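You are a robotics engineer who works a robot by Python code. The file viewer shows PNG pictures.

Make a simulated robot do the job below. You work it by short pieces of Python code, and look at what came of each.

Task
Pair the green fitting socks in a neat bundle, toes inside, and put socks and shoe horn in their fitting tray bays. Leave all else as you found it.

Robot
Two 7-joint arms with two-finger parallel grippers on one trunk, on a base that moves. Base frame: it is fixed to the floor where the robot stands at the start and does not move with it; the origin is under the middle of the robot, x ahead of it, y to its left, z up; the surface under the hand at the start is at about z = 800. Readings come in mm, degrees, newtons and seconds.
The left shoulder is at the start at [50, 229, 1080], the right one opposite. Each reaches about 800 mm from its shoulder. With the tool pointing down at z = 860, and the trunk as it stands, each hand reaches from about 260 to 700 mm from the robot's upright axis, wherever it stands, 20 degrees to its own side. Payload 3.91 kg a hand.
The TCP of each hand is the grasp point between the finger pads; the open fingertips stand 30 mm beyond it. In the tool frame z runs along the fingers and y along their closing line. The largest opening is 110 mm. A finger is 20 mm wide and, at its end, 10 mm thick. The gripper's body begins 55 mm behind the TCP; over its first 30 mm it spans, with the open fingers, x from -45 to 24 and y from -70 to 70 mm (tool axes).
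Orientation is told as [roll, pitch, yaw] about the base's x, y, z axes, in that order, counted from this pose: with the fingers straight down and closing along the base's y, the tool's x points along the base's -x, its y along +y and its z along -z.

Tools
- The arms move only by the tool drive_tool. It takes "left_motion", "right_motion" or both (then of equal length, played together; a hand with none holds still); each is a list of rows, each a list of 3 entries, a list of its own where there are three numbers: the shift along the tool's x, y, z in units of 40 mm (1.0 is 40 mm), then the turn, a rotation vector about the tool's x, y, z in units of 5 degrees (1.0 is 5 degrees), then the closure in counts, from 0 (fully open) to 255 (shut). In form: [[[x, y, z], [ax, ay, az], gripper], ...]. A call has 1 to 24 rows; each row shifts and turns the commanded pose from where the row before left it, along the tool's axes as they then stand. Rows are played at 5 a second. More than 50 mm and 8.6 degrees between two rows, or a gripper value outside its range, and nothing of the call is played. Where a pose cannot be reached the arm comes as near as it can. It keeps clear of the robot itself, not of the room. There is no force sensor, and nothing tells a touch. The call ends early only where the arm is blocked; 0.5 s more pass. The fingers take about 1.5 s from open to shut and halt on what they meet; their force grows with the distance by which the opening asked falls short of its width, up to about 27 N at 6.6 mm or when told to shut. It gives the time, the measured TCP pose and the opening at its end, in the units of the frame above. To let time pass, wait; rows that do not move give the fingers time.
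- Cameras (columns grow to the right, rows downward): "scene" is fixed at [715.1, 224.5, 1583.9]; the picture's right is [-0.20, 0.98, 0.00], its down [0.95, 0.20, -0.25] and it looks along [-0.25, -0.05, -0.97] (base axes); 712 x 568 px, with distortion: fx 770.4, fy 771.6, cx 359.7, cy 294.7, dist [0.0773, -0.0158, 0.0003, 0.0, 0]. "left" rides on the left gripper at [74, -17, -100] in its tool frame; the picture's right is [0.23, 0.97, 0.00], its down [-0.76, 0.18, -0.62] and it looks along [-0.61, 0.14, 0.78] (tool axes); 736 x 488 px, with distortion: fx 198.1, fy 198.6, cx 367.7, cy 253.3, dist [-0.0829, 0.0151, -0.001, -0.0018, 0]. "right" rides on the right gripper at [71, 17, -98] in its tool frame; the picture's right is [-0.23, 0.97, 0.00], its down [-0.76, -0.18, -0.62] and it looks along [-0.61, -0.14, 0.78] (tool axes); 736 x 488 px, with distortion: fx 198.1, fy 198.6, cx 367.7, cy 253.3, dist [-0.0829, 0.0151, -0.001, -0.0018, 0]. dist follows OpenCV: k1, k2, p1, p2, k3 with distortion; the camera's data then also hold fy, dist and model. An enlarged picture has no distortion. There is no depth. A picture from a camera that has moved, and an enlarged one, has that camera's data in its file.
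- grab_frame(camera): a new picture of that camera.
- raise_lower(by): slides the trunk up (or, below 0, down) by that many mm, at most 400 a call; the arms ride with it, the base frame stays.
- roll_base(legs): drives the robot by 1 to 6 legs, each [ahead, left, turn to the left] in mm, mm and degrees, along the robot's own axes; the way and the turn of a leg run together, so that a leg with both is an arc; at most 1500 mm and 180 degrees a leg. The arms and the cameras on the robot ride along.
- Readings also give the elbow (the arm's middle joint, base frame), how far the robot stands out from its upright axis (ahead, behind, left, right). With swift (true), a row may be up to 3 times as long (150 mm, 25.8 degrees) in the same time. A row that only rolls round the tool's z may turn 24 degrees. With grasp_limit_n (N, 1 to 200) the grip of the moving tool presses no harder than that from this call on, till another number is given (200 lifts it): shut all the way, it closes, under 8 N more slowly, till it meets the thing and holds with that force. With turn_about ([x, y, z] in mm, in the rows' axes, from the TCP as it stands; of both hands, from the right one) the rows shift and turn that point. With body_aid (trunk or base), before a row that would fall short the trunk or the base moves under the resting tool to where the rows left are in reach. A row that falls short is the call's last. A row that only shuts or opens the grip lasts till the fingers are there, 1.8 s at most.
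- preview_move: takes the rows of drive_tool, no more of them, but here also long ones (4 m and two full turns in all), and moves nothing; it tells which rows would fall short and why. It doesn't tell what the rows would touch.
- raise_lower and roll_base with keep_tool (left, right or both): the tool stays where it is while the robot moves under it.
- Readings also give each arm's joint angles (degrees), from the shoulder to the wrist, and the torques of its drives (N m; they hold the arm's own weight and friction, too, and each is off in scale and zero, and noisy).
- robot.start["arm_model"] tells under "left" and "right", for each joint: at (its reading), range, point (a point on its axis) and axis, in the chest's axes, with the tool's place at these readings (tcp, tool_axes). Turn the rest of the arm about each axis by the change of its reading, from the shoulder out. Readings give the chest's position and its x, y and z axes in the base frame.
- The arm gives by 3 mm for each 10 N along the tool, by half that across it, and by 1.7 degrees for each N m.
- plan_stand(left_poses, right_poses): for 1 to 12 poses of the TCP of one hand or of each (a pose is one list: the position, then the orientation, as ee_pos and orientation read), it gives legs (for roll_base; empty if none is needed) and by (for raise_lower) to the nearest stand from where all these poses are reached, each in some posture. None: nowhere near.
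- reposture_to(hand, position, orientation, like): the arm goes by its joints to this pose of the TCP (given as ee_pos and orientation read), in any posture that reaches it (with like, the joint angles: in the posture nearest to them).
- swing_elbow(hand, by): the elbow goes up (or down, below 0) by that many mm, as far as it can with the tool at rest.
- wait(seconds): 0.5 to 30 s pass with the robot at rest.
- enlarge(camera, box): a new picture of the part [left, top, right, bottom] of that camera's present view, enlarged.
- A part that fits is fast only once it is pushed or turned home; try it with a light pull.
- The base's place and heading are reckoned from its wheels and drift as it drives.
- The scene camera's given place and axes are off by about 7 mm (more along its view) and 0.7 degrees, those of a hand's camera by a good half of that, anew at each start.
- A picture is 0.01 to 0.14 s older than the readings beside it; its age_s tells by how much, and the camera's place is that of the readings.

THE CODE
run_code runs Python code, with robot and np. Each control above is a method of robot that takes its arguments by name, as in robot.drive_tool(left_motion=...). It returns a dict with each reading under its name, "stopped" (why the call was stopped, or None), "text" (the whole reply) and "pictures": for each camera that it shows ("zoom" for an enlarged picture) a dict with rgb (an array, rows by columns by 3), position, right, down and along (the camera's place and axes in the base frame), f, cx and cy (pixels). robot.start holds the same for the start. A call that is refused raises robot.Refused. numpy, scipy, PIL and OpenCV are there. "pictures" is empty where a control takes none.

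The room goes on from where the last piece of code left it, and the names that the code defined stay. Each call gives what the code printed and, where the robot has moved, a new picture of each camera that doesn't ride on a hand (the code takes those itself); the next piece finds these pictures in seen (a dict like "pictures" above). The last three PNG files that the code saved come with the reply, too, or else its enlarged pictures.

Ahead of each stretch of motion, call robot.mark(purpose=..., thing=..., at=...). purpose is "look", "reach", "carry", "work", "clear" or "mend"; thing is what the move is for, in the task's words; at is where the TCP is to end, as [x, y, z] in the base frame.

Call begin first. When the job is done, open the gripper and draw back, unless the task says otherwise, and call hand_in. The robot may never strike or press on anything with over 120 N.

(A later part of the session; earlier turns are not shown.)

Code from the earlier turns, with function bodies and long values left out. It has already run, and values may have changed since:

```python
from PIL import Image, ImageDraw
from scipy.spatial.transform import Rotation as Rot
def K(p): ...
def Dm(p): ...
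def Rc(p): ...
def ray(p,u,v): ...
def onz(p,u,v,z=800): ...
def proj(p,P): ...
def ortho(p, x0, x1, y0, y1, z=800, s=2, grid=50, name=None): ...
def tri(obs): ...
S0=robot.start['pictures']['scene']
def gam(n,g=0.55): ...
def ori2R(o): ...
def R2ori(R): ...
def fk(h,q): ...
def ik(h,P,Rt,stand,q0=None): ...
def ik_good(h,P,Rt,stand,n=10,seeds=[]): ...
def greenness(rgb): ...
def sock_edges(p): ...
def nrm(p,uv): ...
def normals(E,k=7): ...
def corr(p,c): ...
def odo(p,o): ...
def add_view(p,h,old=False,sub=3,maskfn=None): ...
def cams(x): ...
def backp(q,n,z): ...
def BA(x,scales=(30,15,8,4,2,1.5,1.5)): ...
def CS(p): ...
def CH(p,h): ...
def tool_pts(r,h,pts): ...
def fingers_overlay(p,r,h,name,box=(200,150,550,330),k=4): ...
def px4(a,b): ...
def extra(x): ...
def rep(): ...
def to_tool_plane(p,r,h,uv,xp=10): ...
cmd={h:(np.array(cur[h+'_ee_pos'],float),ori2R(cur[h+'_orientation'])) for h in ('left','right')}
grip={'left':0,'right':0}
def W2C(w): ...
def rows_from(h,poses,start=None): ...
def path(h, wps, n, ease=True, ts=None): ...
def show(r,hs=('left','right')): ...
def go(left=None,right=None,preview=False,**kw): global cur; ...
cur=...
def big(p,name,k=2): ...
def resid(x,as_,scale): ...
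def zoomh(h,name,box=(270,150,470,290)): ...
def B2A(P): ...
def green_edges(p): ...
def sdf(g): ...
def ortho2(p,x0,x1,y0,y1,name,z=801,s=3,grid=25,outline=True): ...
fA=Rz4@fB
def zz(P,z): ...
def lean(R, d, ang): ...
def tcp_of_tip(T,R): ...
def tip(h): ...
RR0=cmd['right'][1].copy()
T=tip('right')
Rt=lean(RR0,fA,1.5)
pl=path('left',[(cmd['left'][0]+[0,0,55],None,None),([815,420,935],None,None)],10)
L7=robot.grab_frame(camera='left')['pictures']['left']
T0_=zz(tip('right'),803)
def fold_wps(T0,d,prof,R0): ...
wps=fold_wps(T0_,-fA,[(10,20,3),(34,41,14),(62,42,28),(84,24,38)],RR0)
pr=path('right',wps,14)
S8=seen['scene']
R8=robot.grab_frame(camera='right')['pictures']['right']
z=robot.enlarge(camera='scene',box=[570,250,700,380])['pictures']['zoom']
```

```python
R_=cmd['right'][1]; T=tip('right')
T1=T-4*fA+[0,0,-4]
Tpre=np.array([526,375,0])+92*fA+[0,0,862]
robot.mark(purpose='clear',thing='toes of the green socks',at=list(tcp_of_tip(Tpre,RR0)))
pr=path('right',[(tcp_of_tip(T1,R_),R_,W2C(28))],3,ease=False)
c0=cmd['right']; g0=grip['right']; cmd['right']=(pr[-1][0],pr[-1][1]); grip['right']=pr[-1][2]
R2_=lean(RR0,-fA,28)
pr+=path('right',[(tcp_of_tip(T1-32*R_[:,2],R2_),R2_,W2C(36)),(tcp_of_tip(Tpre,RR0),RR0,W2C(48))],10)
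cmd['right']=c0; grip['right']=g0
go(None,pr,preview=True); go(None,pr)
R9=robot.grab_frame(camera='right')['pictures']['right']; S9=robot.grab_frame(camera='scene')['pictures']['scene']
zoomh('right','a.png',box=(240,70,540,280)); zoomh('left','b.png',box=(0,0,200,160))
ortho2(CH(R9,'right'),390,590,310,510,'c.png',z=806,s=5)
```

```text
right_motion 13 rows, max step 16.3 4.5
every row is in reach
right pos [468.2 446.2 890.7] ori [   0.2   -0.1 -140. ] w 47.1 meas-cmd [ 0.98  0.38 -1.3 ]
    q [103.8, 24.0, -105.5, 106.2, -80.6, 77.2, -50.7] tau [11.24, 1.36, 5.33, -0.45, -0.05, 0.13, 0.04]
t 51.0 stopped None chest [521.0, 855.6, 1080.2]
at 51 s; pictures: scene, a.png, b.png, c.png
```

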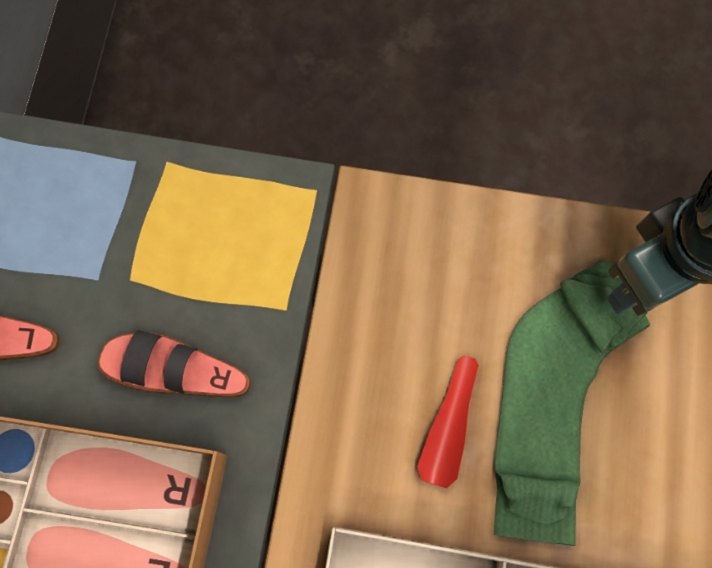

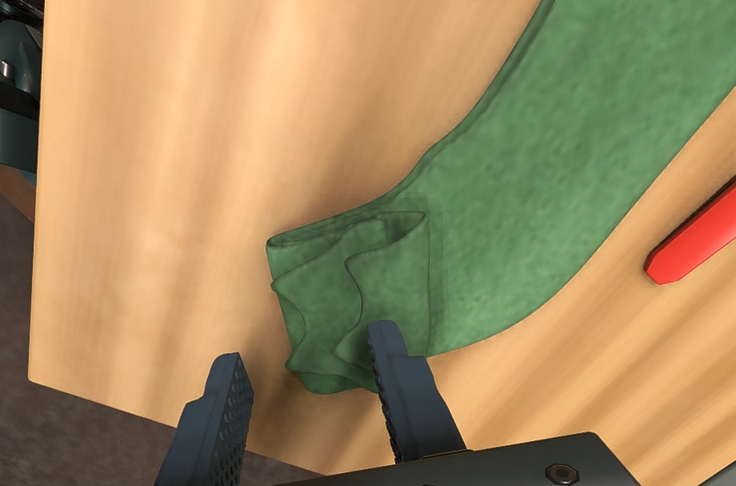

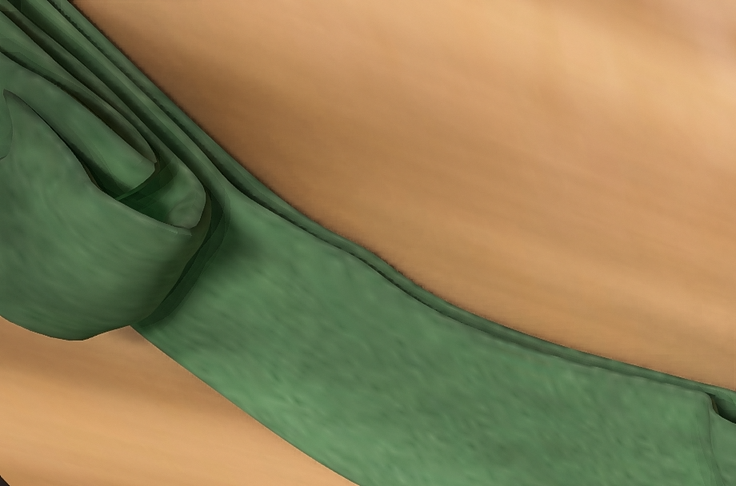

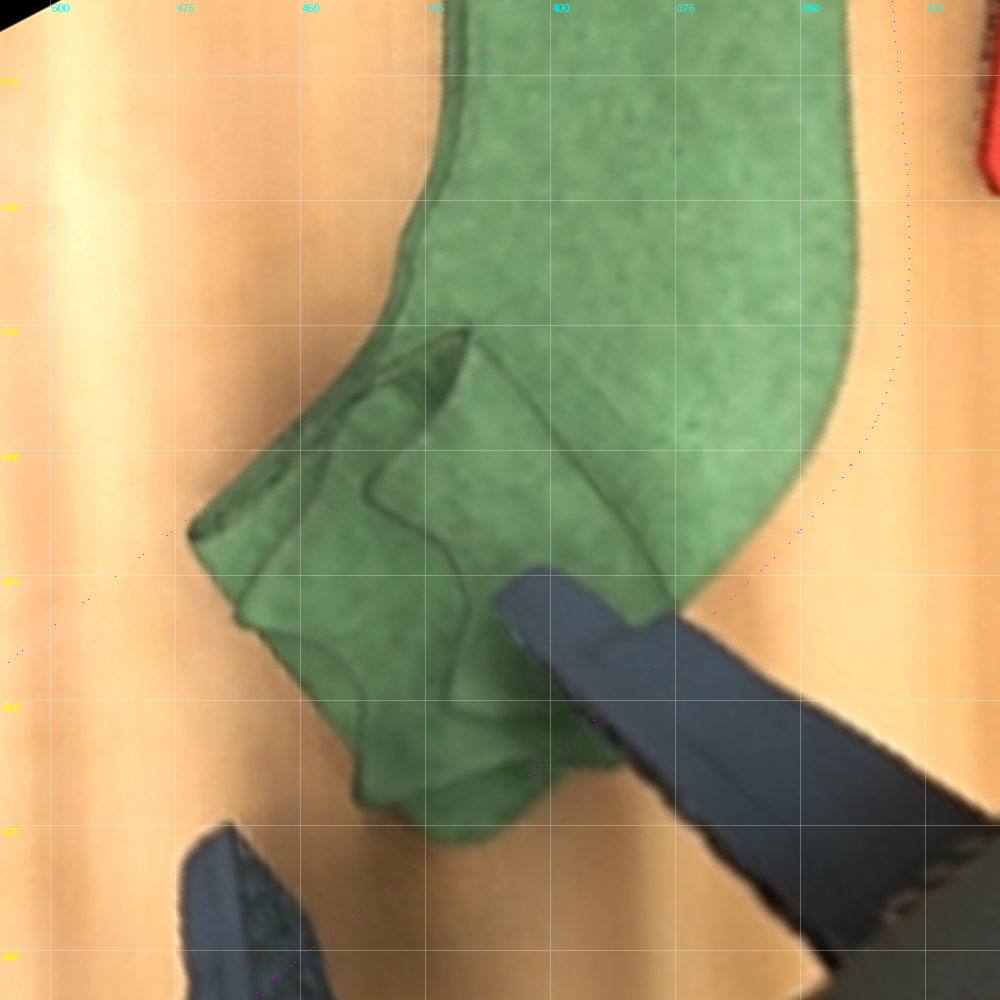

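```python
z=robot.enlarge(camera='scene',box=[490,230,690,420])['pictures']['zoom']; Image.fromarray(z['rgb']).save('b.png')
ortho2(CS(z),400,600,310,510,'a.png',z=804,s=5,outline=False)
Sc=CS(S9); Rq=CH(R9,'right')
```

```text
at 51 s; pictures: b.png, a.png
```

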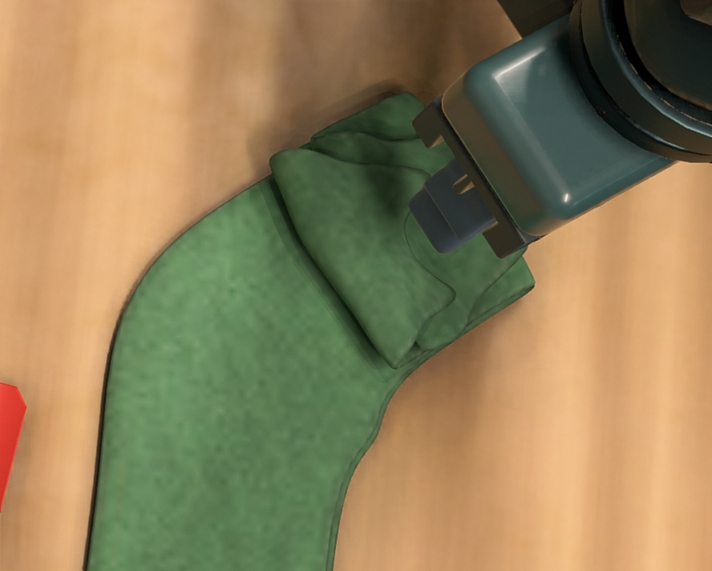

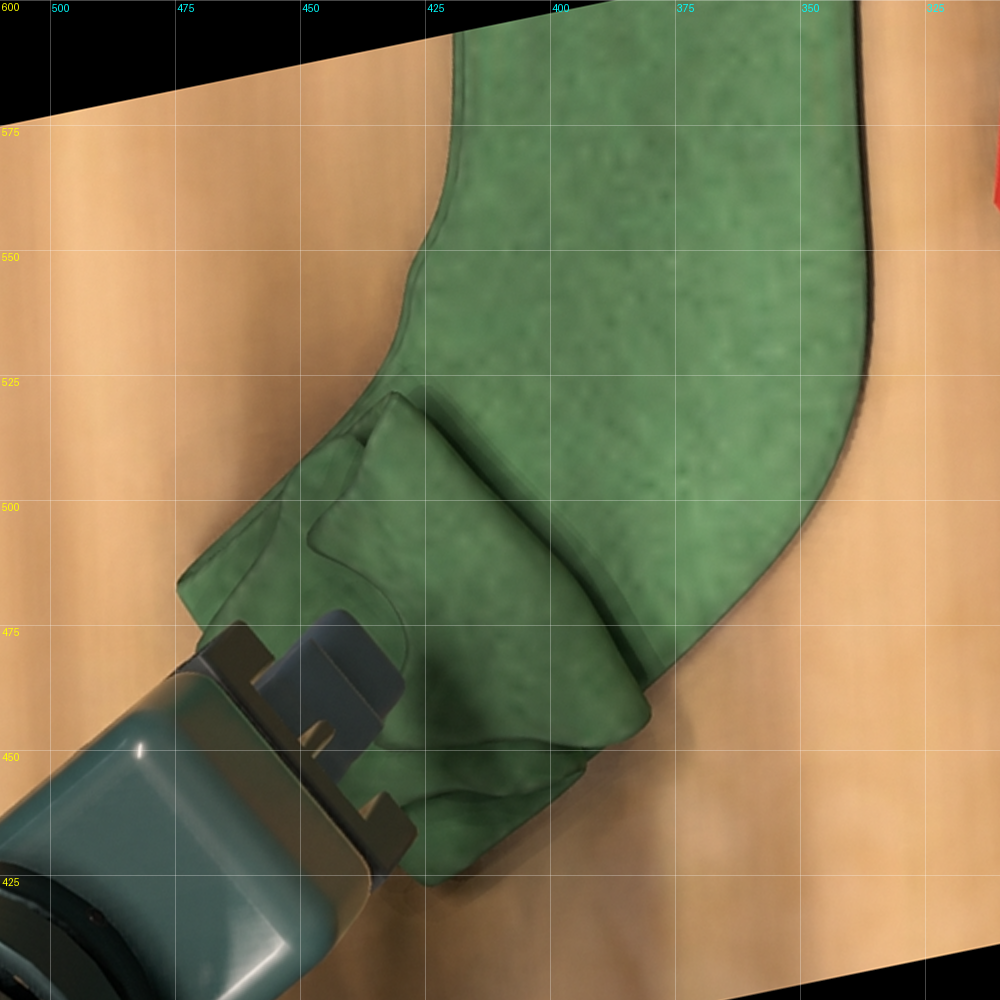

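```python
H=np.array([517.8,373.6,0]); fA=np.array([-0.639,0.769,0]); lA=np.array([0.997,0.078,0])
Rg=lean(RR0,fA,8)
Tg=H+84.5*fA+[0,0,803]
robot.mark(purpose='reach',thing='folded toe end of the green socks',at=list(tcp_of_tip(Tg,Rg)))
pr=path('right',[(tcp_of_tip(Tg+[0,0,25],Rg),Rg,W2C(39)),(tcp_of_tip(Tg,Rg),Rg,W2C(39))],8)
go(None,pr)
zoomh('right','a.png')
```

```text
right pos [462.2 440.3 836.7] ori [   8.9   -0.1 -140.2] w 38.4 meas-cmd [ 1.06 -1.49  3.99]
    q [97.9, 27.9, -109.6, 111.1, -95.6, 66.3, -45.8] tau [7.8, 1.71, 2.02, 0.91, 0.01, 0.11, 0.13]
t 53.1 stopped None chest [520.7, 855.1, 1080.2]
at 53 s; pictures: scene, a.png
```

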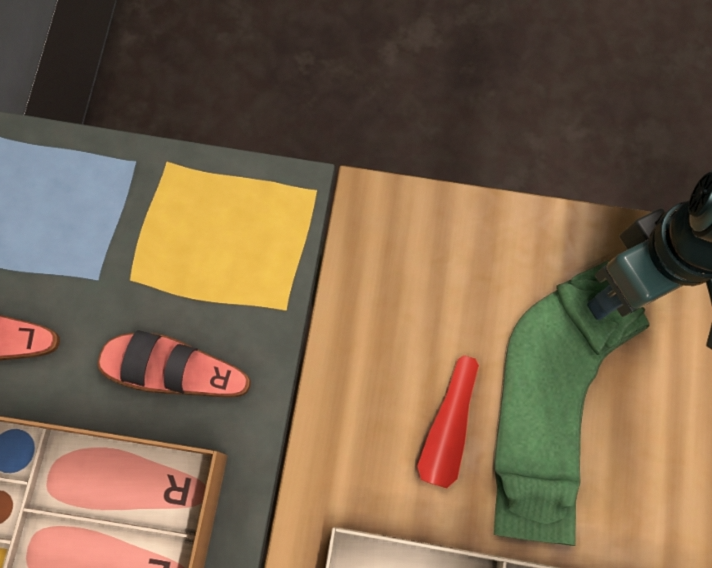

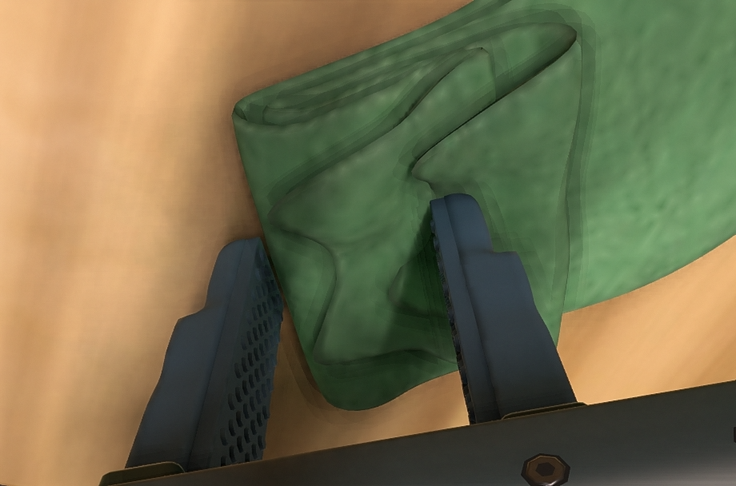

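```python
Tc=Tg-12*fA+[0,0,2]
robot.mark(purpose='reach',thing='folded toe end of the green socks',at=list(tcp_of_tip(Tc,Rg)))
pr=path('right',[(tcp_of_tip(Tc,Rg),Rg,W2C(12)),(tcp_of_tip(Tc,Rg),Rg,255)],6,ease=False,ts=[4/6,1])
go(None,pr)
zoomh('right','a.png')
```

```text
right pos [469.2 432.4 838.8] ori [   8.7    0.  -140.1] w 8.8 meas-cmd [ 0.4  -0.16  4.09]
    q [97.7, 26.4, -108.9, 108.5, -94.3, 66.6, -47.3] tau [8.5, 1.58, 2.41, 0.56, -0.05, 0.24, 0.11]
t 59.2 stopped None chest [520.7, 855.0, 1080.1]
at 59 s; pictures: scene, a.png
```

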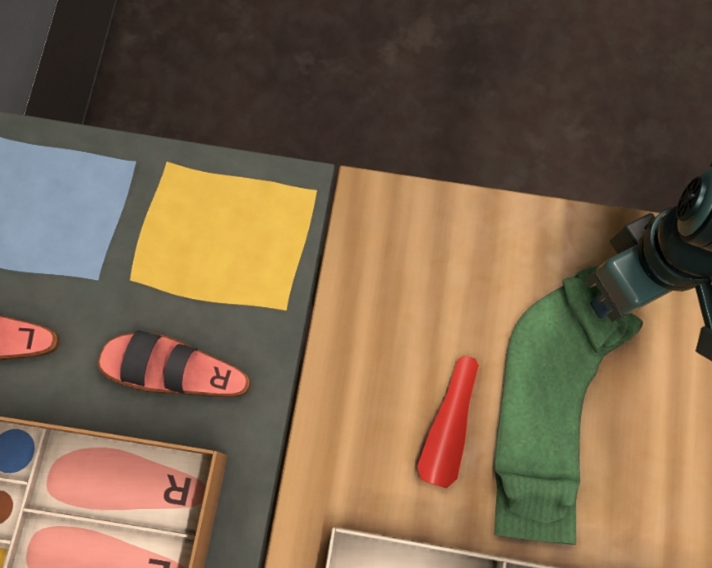

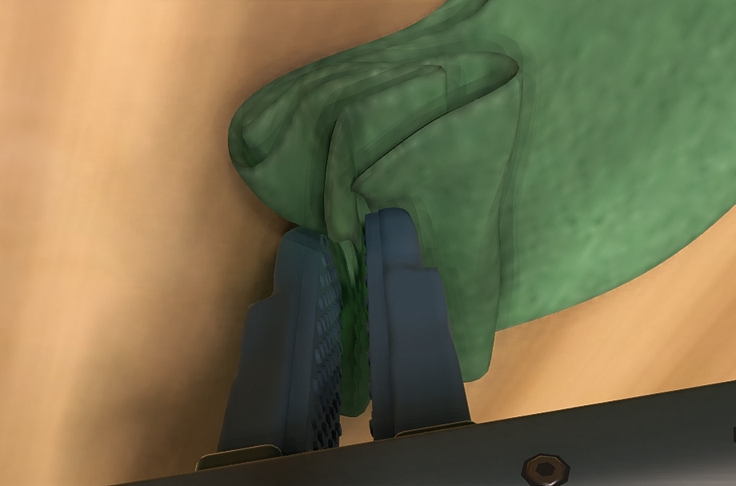

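```python
mu=(lA+fA)/np.linalg.norm(lA+fA); nu=np.array([mu[1],-mu[0],0]); print(mu,nu)
Tn=tip('right'); a_mu=(Tn-H)@mu; a_nu=(Tn-H)@nu; print(a_mu,a_nu)
yaw0=-140.4; yaw1=np.degrees(np.arctan2(-lA[0],lA[1])); print(yaw1)
def Ryl(yaw,ln):
    R=ori2R([0,0,yaw]); return lean(R,R[:,1],ln)
def fw(m,n,z,yaw,ln):
    R=Ryl(yaw,ln); return (tcp_of_tip(H+m*mu+n*nu+[0,0,z],R),R,None)
w1=[fw(a_mu-1,-54,832,-135,-4),fw(a_mu-2,-32,853,-124,3),fw(a_mu-2,-4,861,-113,10)]
w2=[fw(a_mu-2,26,855,-101,18),fw(a_mu-2,47,840,-91,25),fw(a_mu-2,56,824,yaw1,29)]
go(None,path('right',w1+w2,20),preview=True)
robot.mark(purpose='work',thing='turn the folded toes of the green socks onto the legs',at=list(w2[-1][0]))
go(None,path('right',w1,10))
zoomh('right','a.png',box=(240,110,540,320)); zoomh('left','b.png',box=(0,0,240,200))
```

```text
[0.39 0.92 0.  ] [ 0.92 -0.39  0.  ]
33.317501008466046 -64.37796703104922
-85.5265935406388
right_motion 20 rows, max step 13.7 3.6
every row is in reach
right pos [530.9 402.5 890.1] ori [ -10.    -0.1 -112.9] w 8.0 meas-cmd [-0.2   0.53 -0.44]
    q [100.5, 4.5, -104.6, 79.6, -76.3, 88.5, -84.9] tau [13.53, 2.02, 5.17, -0.64, -0.18, 0.23, 0.05]
t 61.6 stopped None chest [519.7, 854.8, 1081.0]
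at 62 s; pictures: scene, a.png, b.png
```

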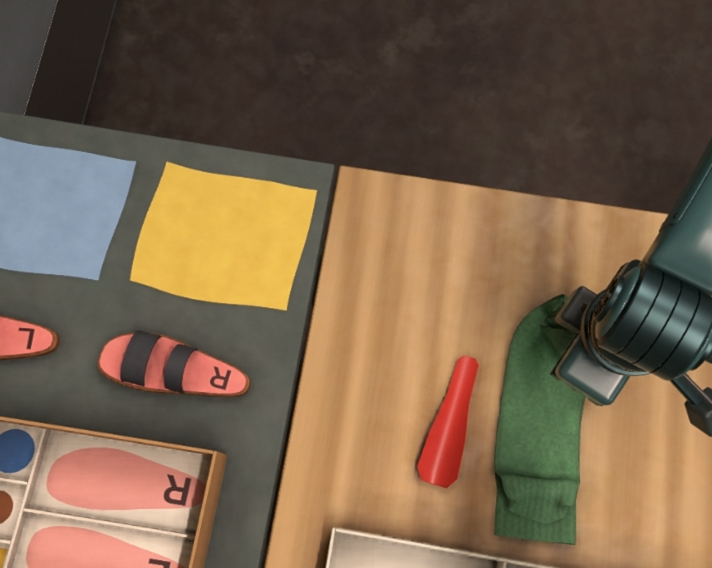

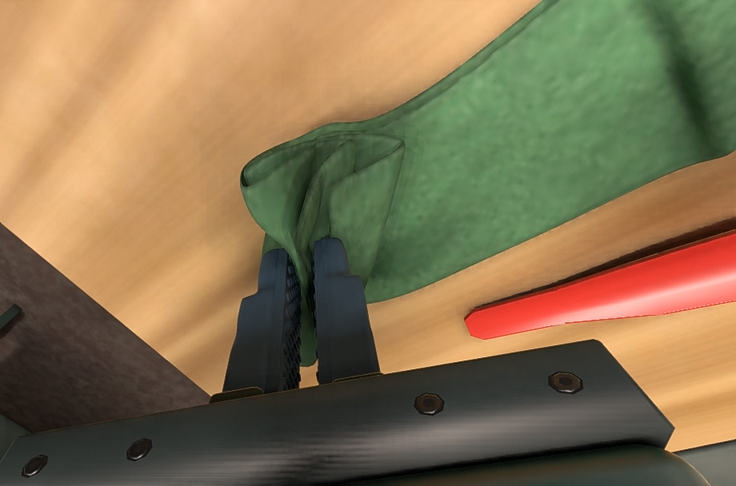

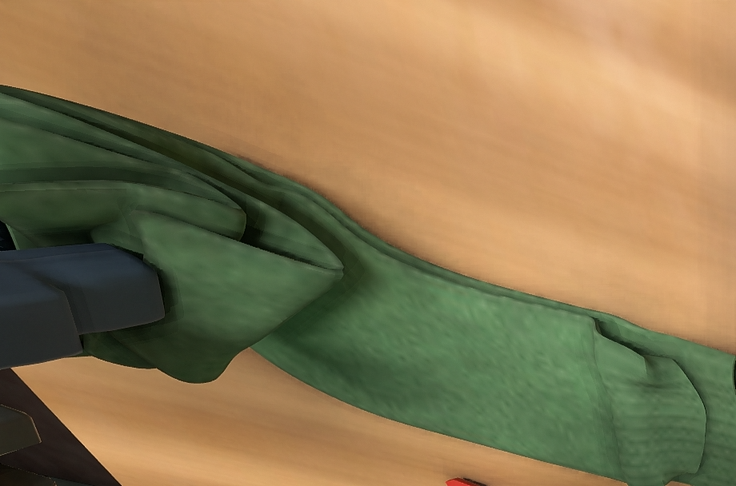

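```python
w2=[fw(a_mu-2,16,850,-104,16),fw(a_mu-2,34,834,-95,23),fw(a_mu-2,58,823,yaw1,30)]
robot.mark(purpose='work',thing='turn the folded toes of the green socks onto the legs',at=list(w2[-1][0]))
pr=path('right',w2,10); go(None,pr,preview=True); go(None,pr)
zoomh('right','a.png',box=(240,110,540,320)); zoomh('left','b.png',box=(0,0,300,250))
R10=robot.grab_frame(camera='right')['pictures']['right']; ortho2(CH(R10,'right'),470,720,290,490,'c.png',z=804,s=4,outline=False)
```

```text
right_motion 10 rows, max step 10.0 4.0
every row is in reach
right pos [597.2 382.5 849.3] ori [-30.1   0.  -85.3] w 7.9 meas-cmd [-1.17  1.46  0.32]
    q [90.4, -23.6, -108.9, 44.0, -90.3, 103.6, -119.0] tau [11.89, 2.02, 2.69, -0.19, -0.39, 0.29, 0.08]
t 64.2 stopped None chest [519.5, 855.0, 1080.9]
at 64 s; pictures: scene, a.png, b.png, c.png
```

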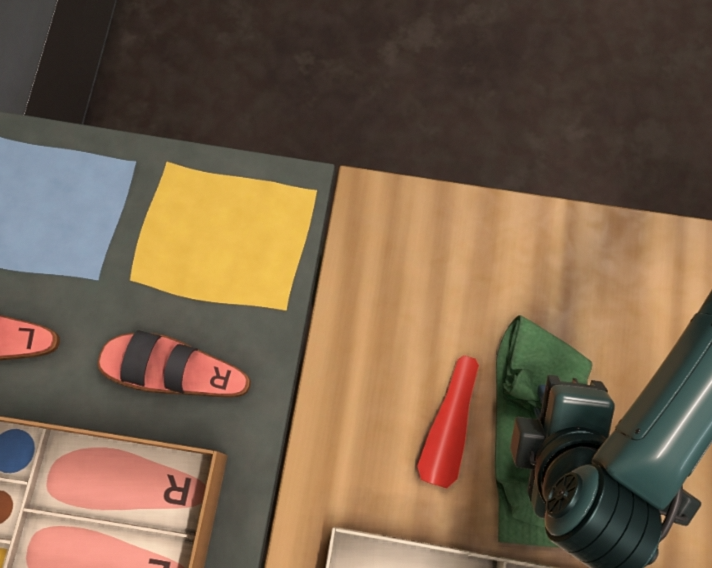

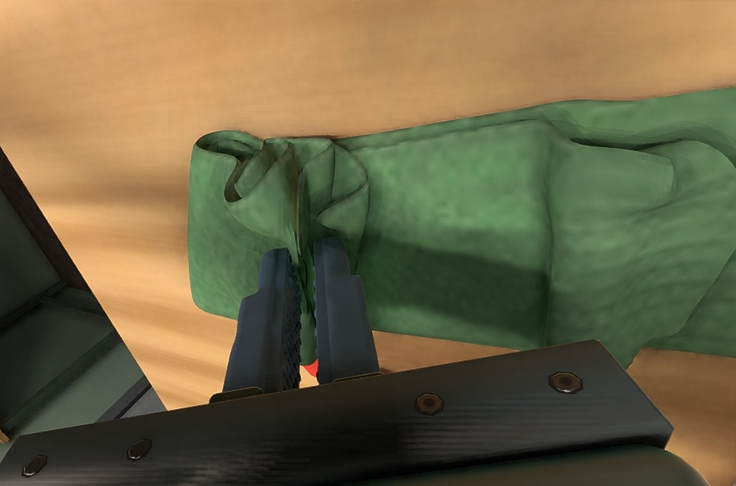

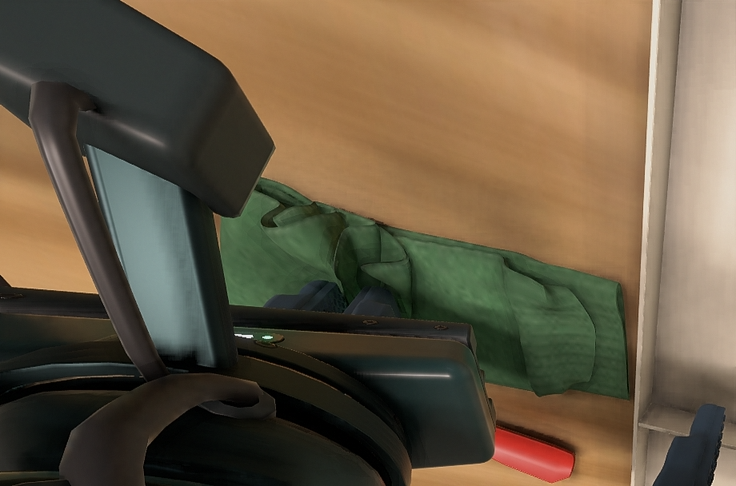

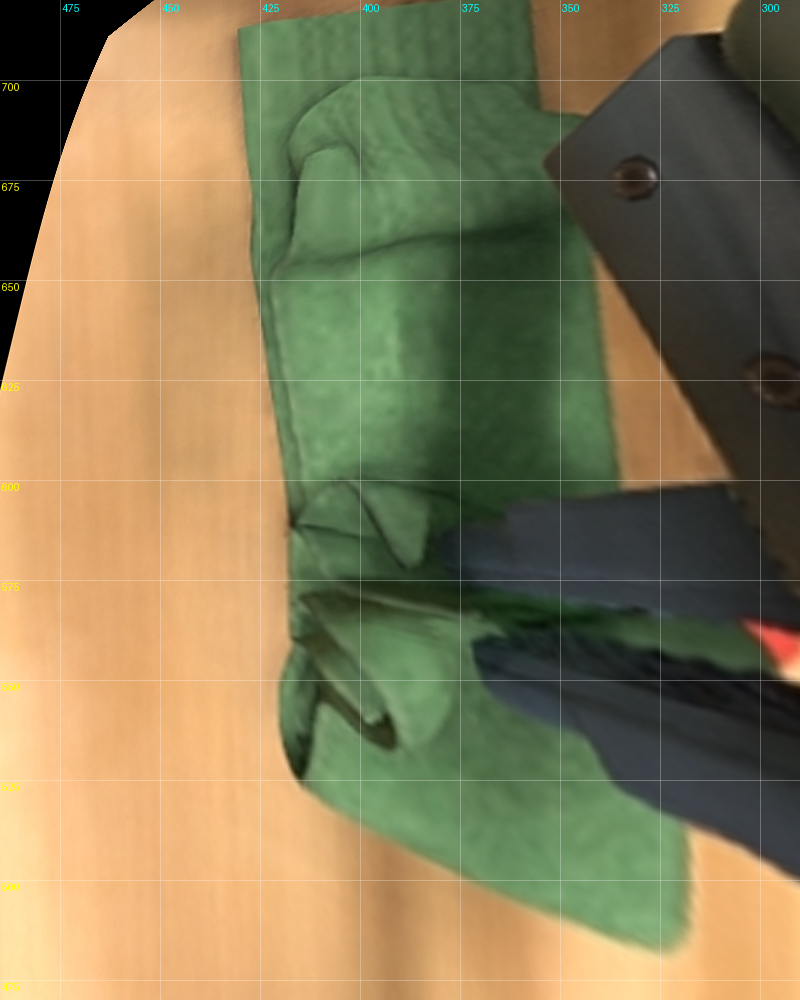

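```python
T=tip('right'); print(T)
def lw(ds,z,ln,w,base=None):
    R=Ryl(yaw1,ln); return (tcp_of_tip(zz(T+ds*lA,z),R),R,W2C(w) if w is not None else None)
wps=[lw(15,827,28,None),lw(22,829,26,24),lw(50,834,18,24)]
robot.mark(purpose='work',thing='lay the fold of the green socks down over the toes',at=list(wps[-1][0]))
pr=path('right',wps,11,ease=False,ts=[3/11,6/11,1]); go(None,pr,preview=True)
```

```text
[583.42 379.87 823.  ]
right_motion 11 rows, max step 6.5 1.6
right hand would fall short: row 3 (row 3: joint 2 at its end (1 is at the shoulder); short by 6.0 mm and 1.0 degrees; the last pose is in reach with the trunk moved by -50.0 mm; with body_aid the robot looks for a place from which the rows are in reach)
at 64 s; pictures: scene
```

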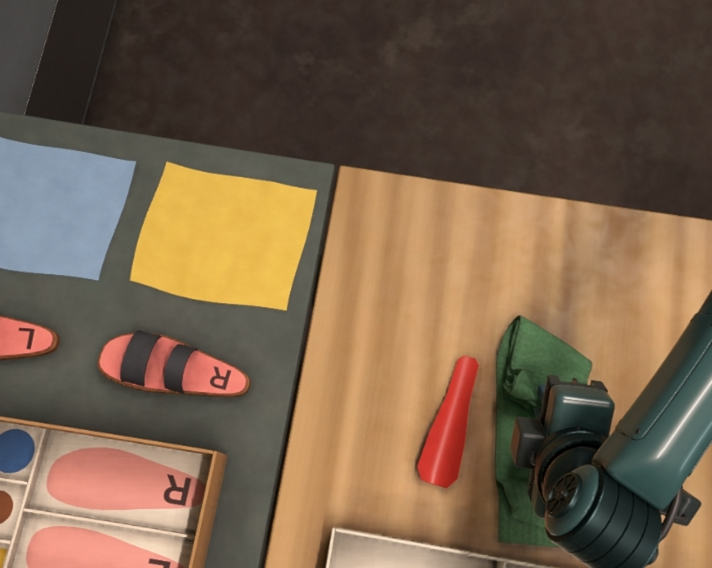

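```python
wps=[lw(15,826,24,None),lw(22,828,22,24),lw(50,832,13,24)]
pr=path('right',wps,11,ease=False,ts=[3/11,6/11,1])
t=robot.preview_move(right_motion=rows_from('right',pr))['text']; print(t)
if 'every row' in t:
    robot.mark(purpose='work',thing='lay the fold of the green socks down over the toes',at=list(wps[-1][0]))
    go(None,pr)
    zoomh('right','a.png',box=(210,100,510,310)); zoomh('left','b.png',box=(40,40,280,220))
```

```text
every row is in reach
right pos [639.4 385.7 860.3] ori [-12.8   0.  -85.5] w 24.3 meas-cmd [-0.59  1.41 -0.93]
    q [91.3, -19.7, -100.8, 48.9, -87.5, 93.9, -116.4] tau [12.35, 1.93, 3.92, 0.28, -0.18, 0.13, 0.1]
t 67.0 stopped None chest [519.8, 854.8, 1080.7]
at 67 s; pictures: scene, a.png, b.png
```

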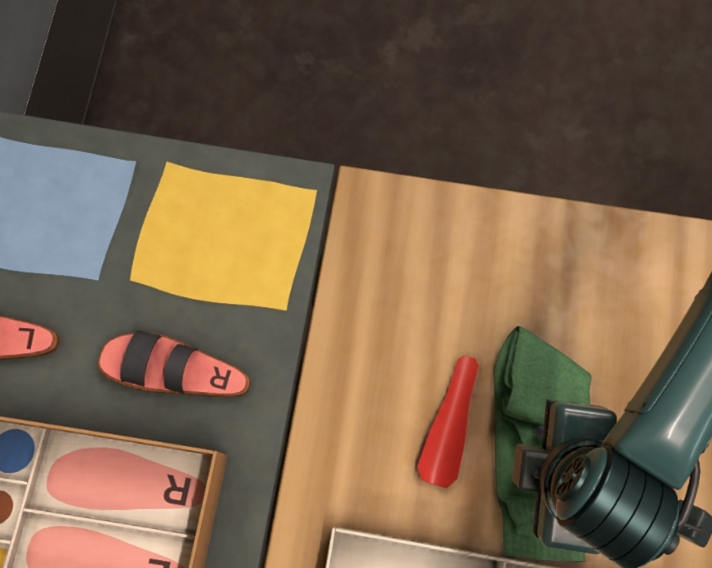

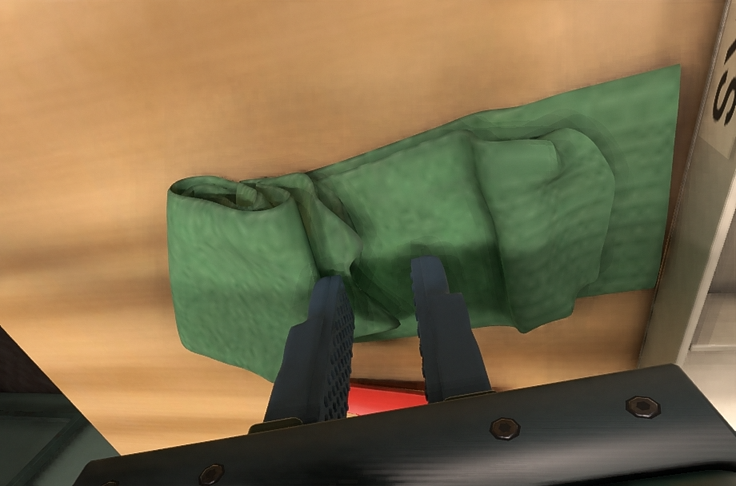

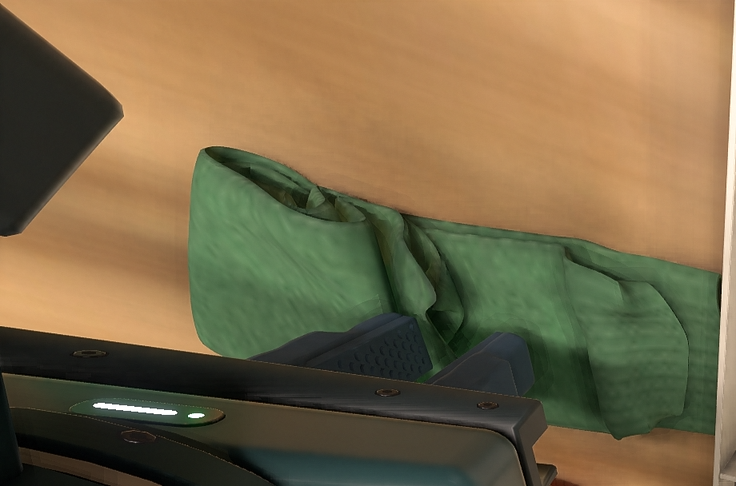

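```python
robot.mark(purpose='reach',thing='cuffs of the green socks',at=[703,392,895])
pr=path('right',[(cmd['right'][0]+[-4,3,42],Ryl(yaw1,7),None),([520,420,935],[0,0,-80],W2C(60)),([335,490,960],[0,0,-70],W2C(90))],16)
pl=[(cmd['left'][0],cmd['left'][1],grip['left'])]*6+path('left',[([703,392,895],[0,0,-85],W2C(48))],10)
go(pl,pr,preview=True); go(pl,pr)
L11=robot.grab_frame(camera='left')['pictures']['left']; R11=robot.grab_frame(camera='right')['pictures']['right']
zoomh('left','a.png',box=(150,50,470,270)); big(R11,'b.png')
ortho2(CH(L11,'left'),490,760,290,490,'c.png',z=804,s=4,outline=False)
```

```text
left_motion 16 rows, max step 14.5 0.1
right_motion 16 rows, max step 31.4 2.9
every row is in reach
left pos [702.4 392.2 895.9] ori [  0.1  -0.1 -84.8] w 48.0 meas-cmd [-0.6  0.2  0.9]
    q [89.0, 43.6, -87.7, 102.0, 89.6, -91.8, 63.7] tau [13.42, 0.52, 5.81, 0.61, -0.05, -0.01, -0.02]
right pos [334.1 490.7 959.3] ori [  0.   -0.1 -70. ] w 89.4 meas-cmd [-0.9  0.7 -0.7]
    q [99.9, 52.6, -87.2, 123.7, -79.1, 95.5, -128.4] tau [9.55, 1.21, 4.87, -0.04, -0.22, -0.01, 0.1]
t 71.3 stopped None chest [519.6, 854.8, 1081.3]
at 71 s; pictures: scene, a.png, b.png, c.png
```

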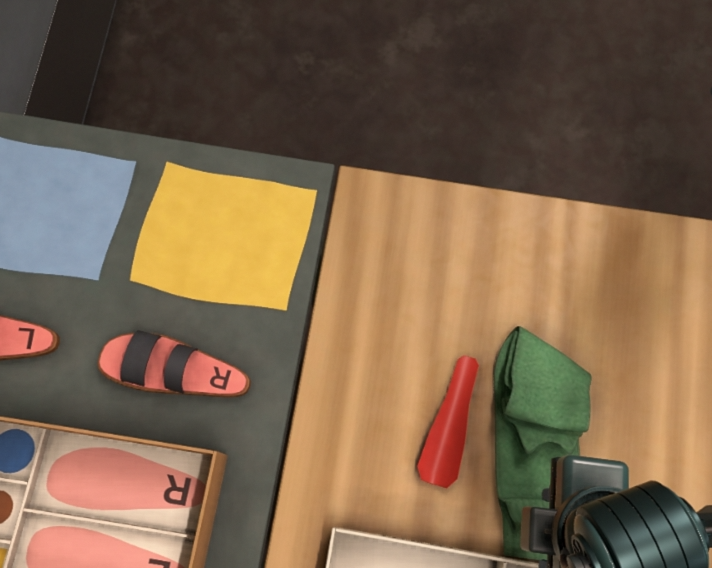

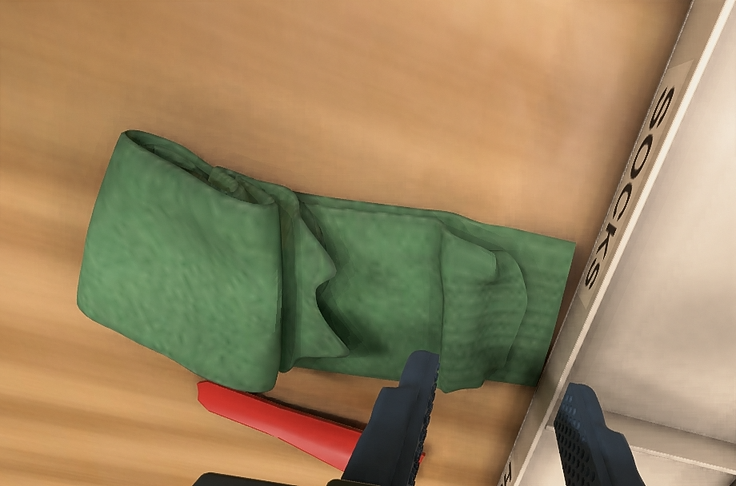

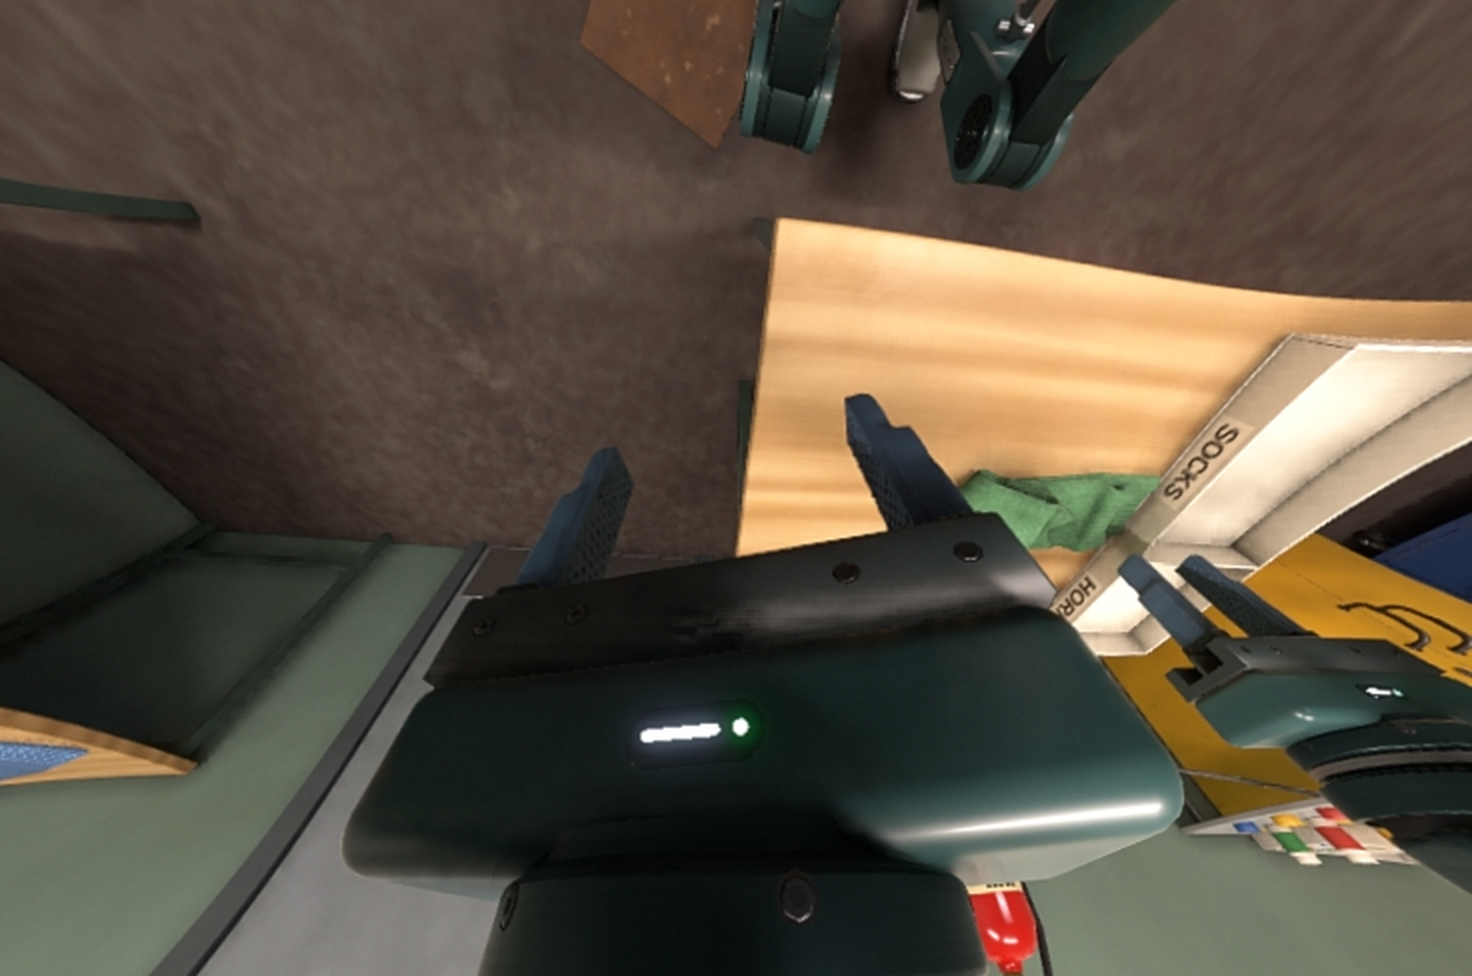

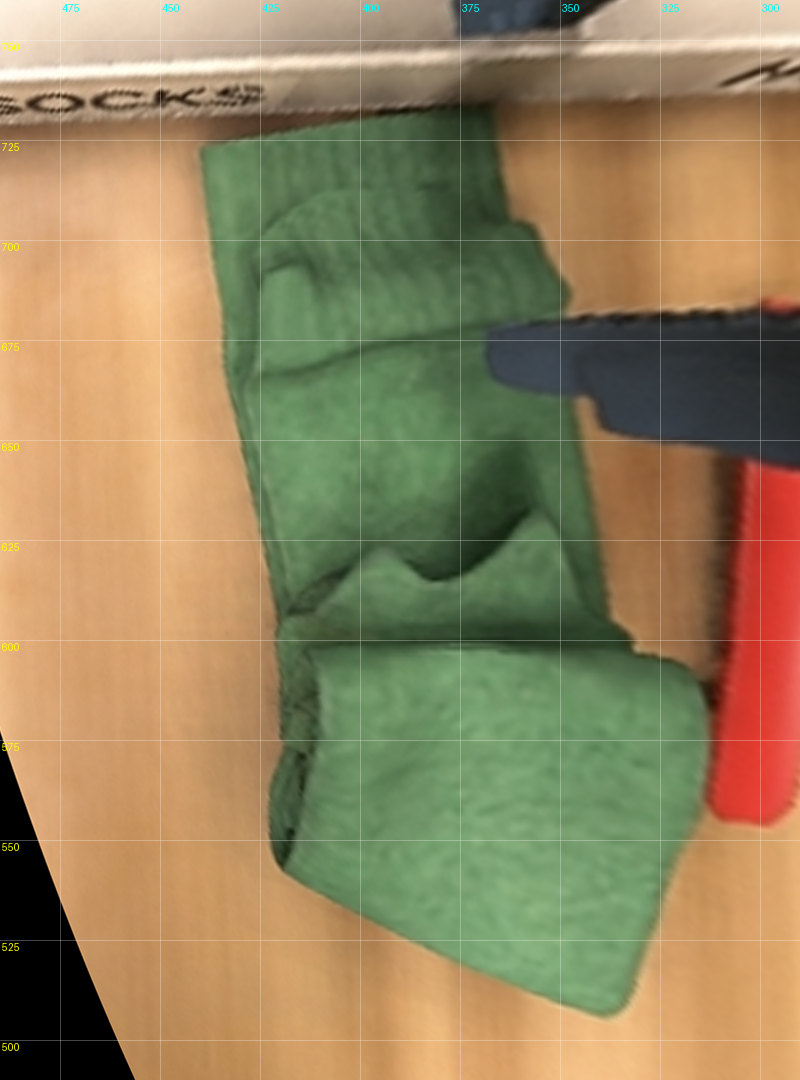

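```python
zl=robot.enlarge(camera='left',box=[150,50,470,270])['pictures']['zoom']; 
zs=robot.enlarge(camera='scene',box=[470,310,630,568])['pictures']['zoom']; Image.fromarray(zs['rgb']).save('a.png')
zs2=robot.enlarge(camera='scene',box=[480,320,610,480])['pictures']['zoom']; Image.fromarray(zs2['rgb']).save('b.png')
print({k:v for k,v in zl.items() if k!='rgb'}); print({k:v for k,v in L11.items() if k!='rgb'})
def CHz(z,p,h):
    # apply the mount correction of p to its enlarged picture z
    q=CH(p,h); dR=Rc(q).T@Rc(p); o=dict(z); o['position']=q['position']
    for k in ('right','down','along'): o[k]=dR@np.array(z[k])
    return o
def CSz(z):
    q=CS(S0); dR=Rc(q).T@Rc(S0); o=dict(z); o['position']=q['position']
    for k in ('right','down','along'): o[k]=dR@np.array(z[k])
    return o
ortho2(CSz(zs),490,760,290,490,'c.png',z=815,s=4,outline=False)
```

```text
{'position': array([678.7, 462.9, 997.1]), 'right': array([0.95, 0.31, 0.  ]), 'down': array([ 0.24, -0.74,  0.62]), 'along': array([ 0.19, -0.59, -0.78]), 'f': 393.3, 'cx': 496.1, 'cy': 449.5, 'age_s': 0.099}
{'position': array([678.7, 462.9, 997.1]), 'right': array([0.95, 0.31, 0.  ]), 'down': array([ 0.24, -0.74,  0.62]), 'along': array([ 0.19, -0.59, -0.78]), 'f': 198.1, 'cx': 367.7, 'cy': 253.3, 'fy': 198.6, 'dist': array([-0.08,  0.02, -0.  , -0.  ,  0.  ]), 'model': 'radial', 'age_s': 0.099}
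at 71 s; pictures: a.png, b.png, c.png
```

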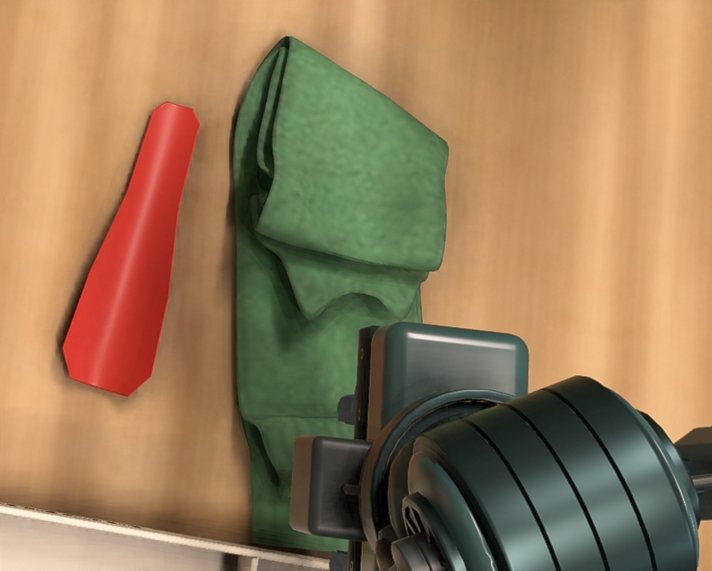

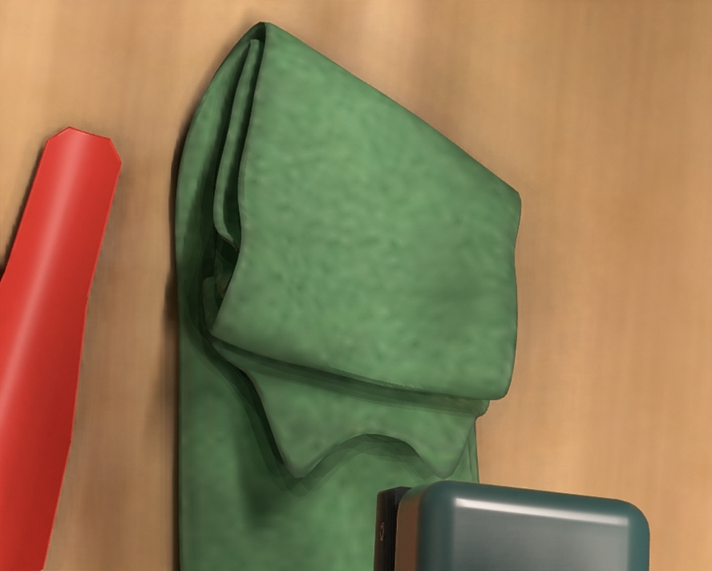

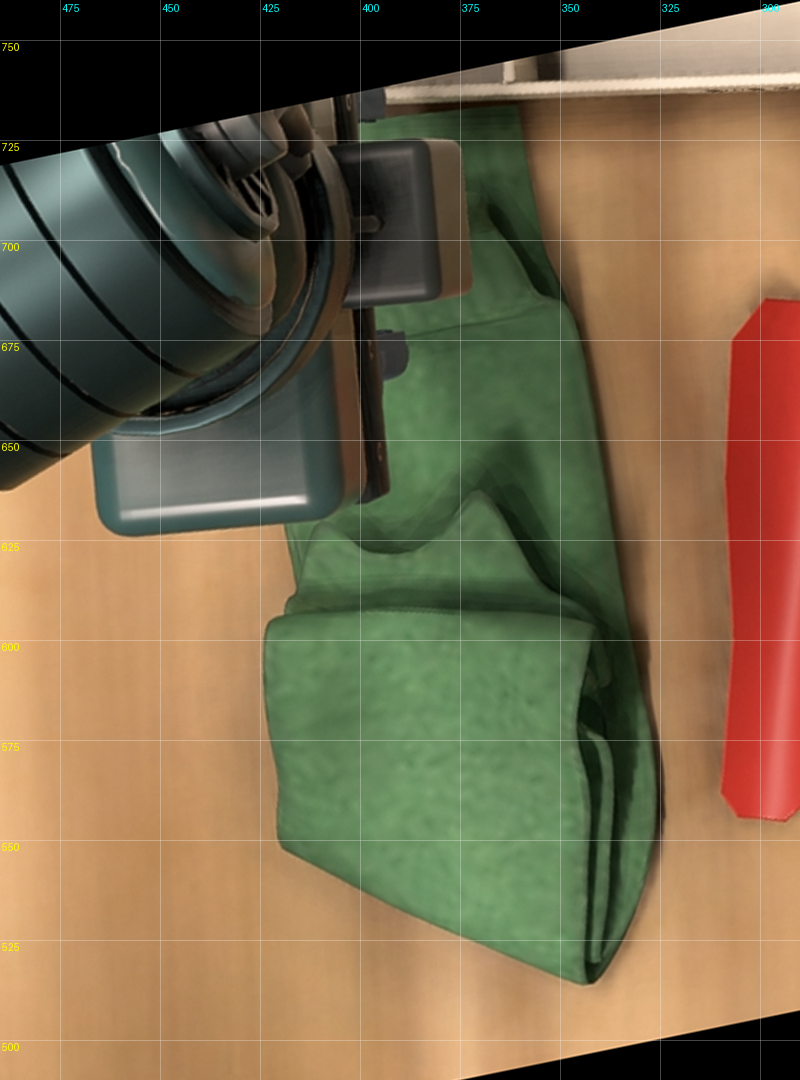

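```python
A=CSz(zs2); B=CHz(zl,L11,'left')
for nm,a,b in [('toe far',(297,477),(348,352)),('toe near',(447,477),(335,272)),('crease far',(213,333),(268,388)),('crease near',(505,395),(278,207)),('miter far',(263,22),(80,305)),('miter near',(520,197),(124,132))]:
    print(nm,tri([(A,*a),(B,*b)]))
for nm,b,z_ in [('cuff near',(575,241),801),('cuff far',(540,385),801),('upper edge',(526,300),806),('wrinkle',(443,300),805),('wall foot',(572,277),800),('wall foot2',(546,350),800)]: print(nm,onz(B,*b,z_))
```

```text
toe far (array([638.42, 368.41, 827.68]), [0.26252649816621093, 0.26252649816617435])
toe near (array([631.82, 405.48, 835.82]), [0.3075538564894197, 0.3075538564893012])
crease far (array([605.39, 339.98, 832.33]), [0.6607649229200231, 0.6607649229199952])
crease near (array([607.04, 419.44, 827.59]), [1.1983084270940185, 1.1983084270941067])
miter far (array([513.12, 343.41, 810.98]), [0.22487410172349556, 0.22487410172352623])
miter near (array([548.16, 421.55, 810.95]), [0.015605838038528623, 0.015605838038561875])
cuff near [723.77 440.34 801.  ]
cuff far [737.23 367.15 801.  ]
upper edge [711.47 410.39 806.  ]
wrinkle [673.75 397.4  805.  ]
wall foot [729.44 425.72 800.  ]
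wall foot2 [732.36 387.44 800.  ]
at 71 s; pictures: none, as the robot has not moved
```

```python
nu2=np.array([0.912,-0.409,0]); yawM=-114.2
Cm=np.array([528.5,382,0]); Rg=Ryl(yawM,-7); Tg=Cm+15.5*nu2+[0,0,802.5]
robot.mark(purpose='reach',thing='heel fold of the green socks',at=list(tcp_of_tip(Tg,Rg)))
pl=path('left',[([600,383,893],Ryl(-106,-3),W2C(42)),(tcp_of_tip(Tg+[0,0,36],Rg),Rg,W2C(39)),(tcp_of_tip(Tg,Rg),Rg,W2C(39))],14,ts=[0.42,0.73,1])
go(pl,None,preview=True); go(pl,None)
zoomh('left','a.png',box=(270,130,530,310))
```

```text
left_motion 14 rows, max step 21.6 4.1
every row is in reach
left pos [540.2 377.6 835.6] ori [   7.3   -0.4 -114.6] w 39.1 meas-cmd [0.9  0.44 3.32]
    q [86.1, 12.3, -95.1, 84.1, 81.7, -88.9, 48.2] tau [11.95, -0.36, 3.8, 0.51, 0.05, 0.25, 0.03]
t 74.4 stopped None chest [522.5, 854.4, 1079.6]
at 74 s; pictures: scene, a.png
```

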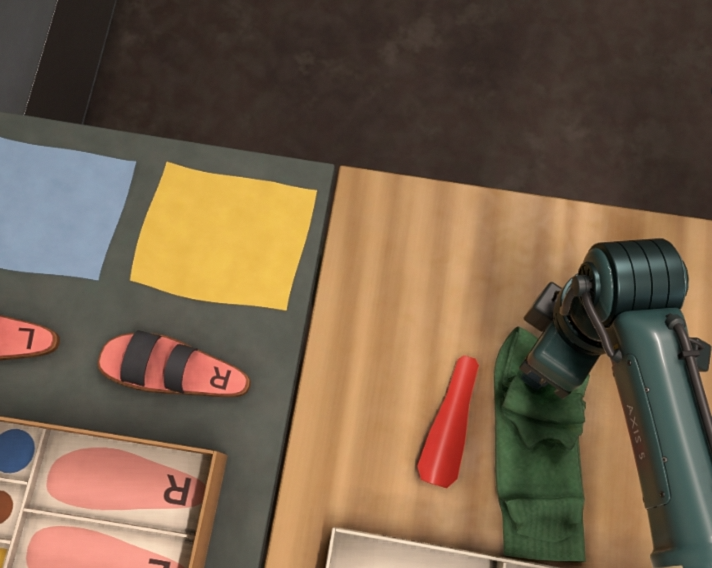

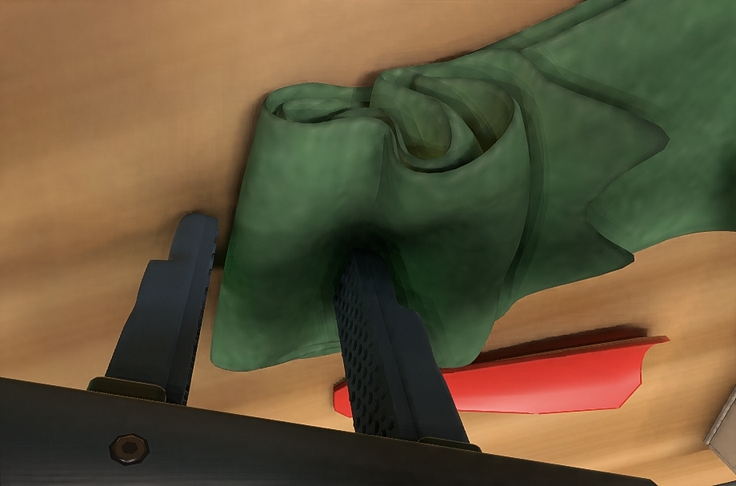

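```python
Tc=Tg+14*nu2+[0,0,1.5]
robot.mark(purpose='reach',thing='heel fold of the green socks',at=list(tcp_of_tip(Tc,Rg)))
pl=path('left',[(tcp_of_tip(Tc,Rg),Rg,W2C(10)),(tcp_of_tip(Tc,Rg),Rg,255)],5,ease=False,ts=[4/5,1])
go(pl,None)
zoomh('left','a.png',box=(270,130,530,310))
if cur['left_grip_width']>5:
    def tw(x,y,z,yaw,ln):
        R=Ryl(yaw,ln); return (tcp_of_tip([x,y,z],R),R,None)
    w1=[tw(541,372,822,-111,-6),tw(541,373,845,-102,-2),tw(562,376,862,-88,6)]
    robot.mark(purpose='work',thing='roll the green socks onto their cuffs',at=list(w1[-1][0]))
    go(path('left',w1,10),None)
    zoomh('left','b.png',box=(250,100,550,310))
```

```text
left pos [550.9 372.4 838.3] ori [   7.3   -0.1 -114. ] w 7.1 meas-cmd [-1.17  0.97  4.52]
    q [86.2, 13.9, -94.9, 84.1, 81.8, -89.2, 47.0] tau [12.32, 0.8, 3.67, 0.73, 0.06, 0.1, 0.01]
t 75.6 stopped None chest [522.5, 854.2, 1079.4]
left pos [565.2 377.5 891.4] ori [ -6.    0.1 -88.1] w 6.6 meas-cmd [ 0.07  1.39 -0.44]
    q [86.3, 23.4, -85.6, 90.7, 88.8, -87.4, 69.2] tau [15.03, 0.23, 5.98, 0.48, 0.01, -0.01, -0.02]
t 78.1 stopped None chest [520.5, 855.2, 1083.9]
at 78 s; pictures: scene, a.png, b.png
```

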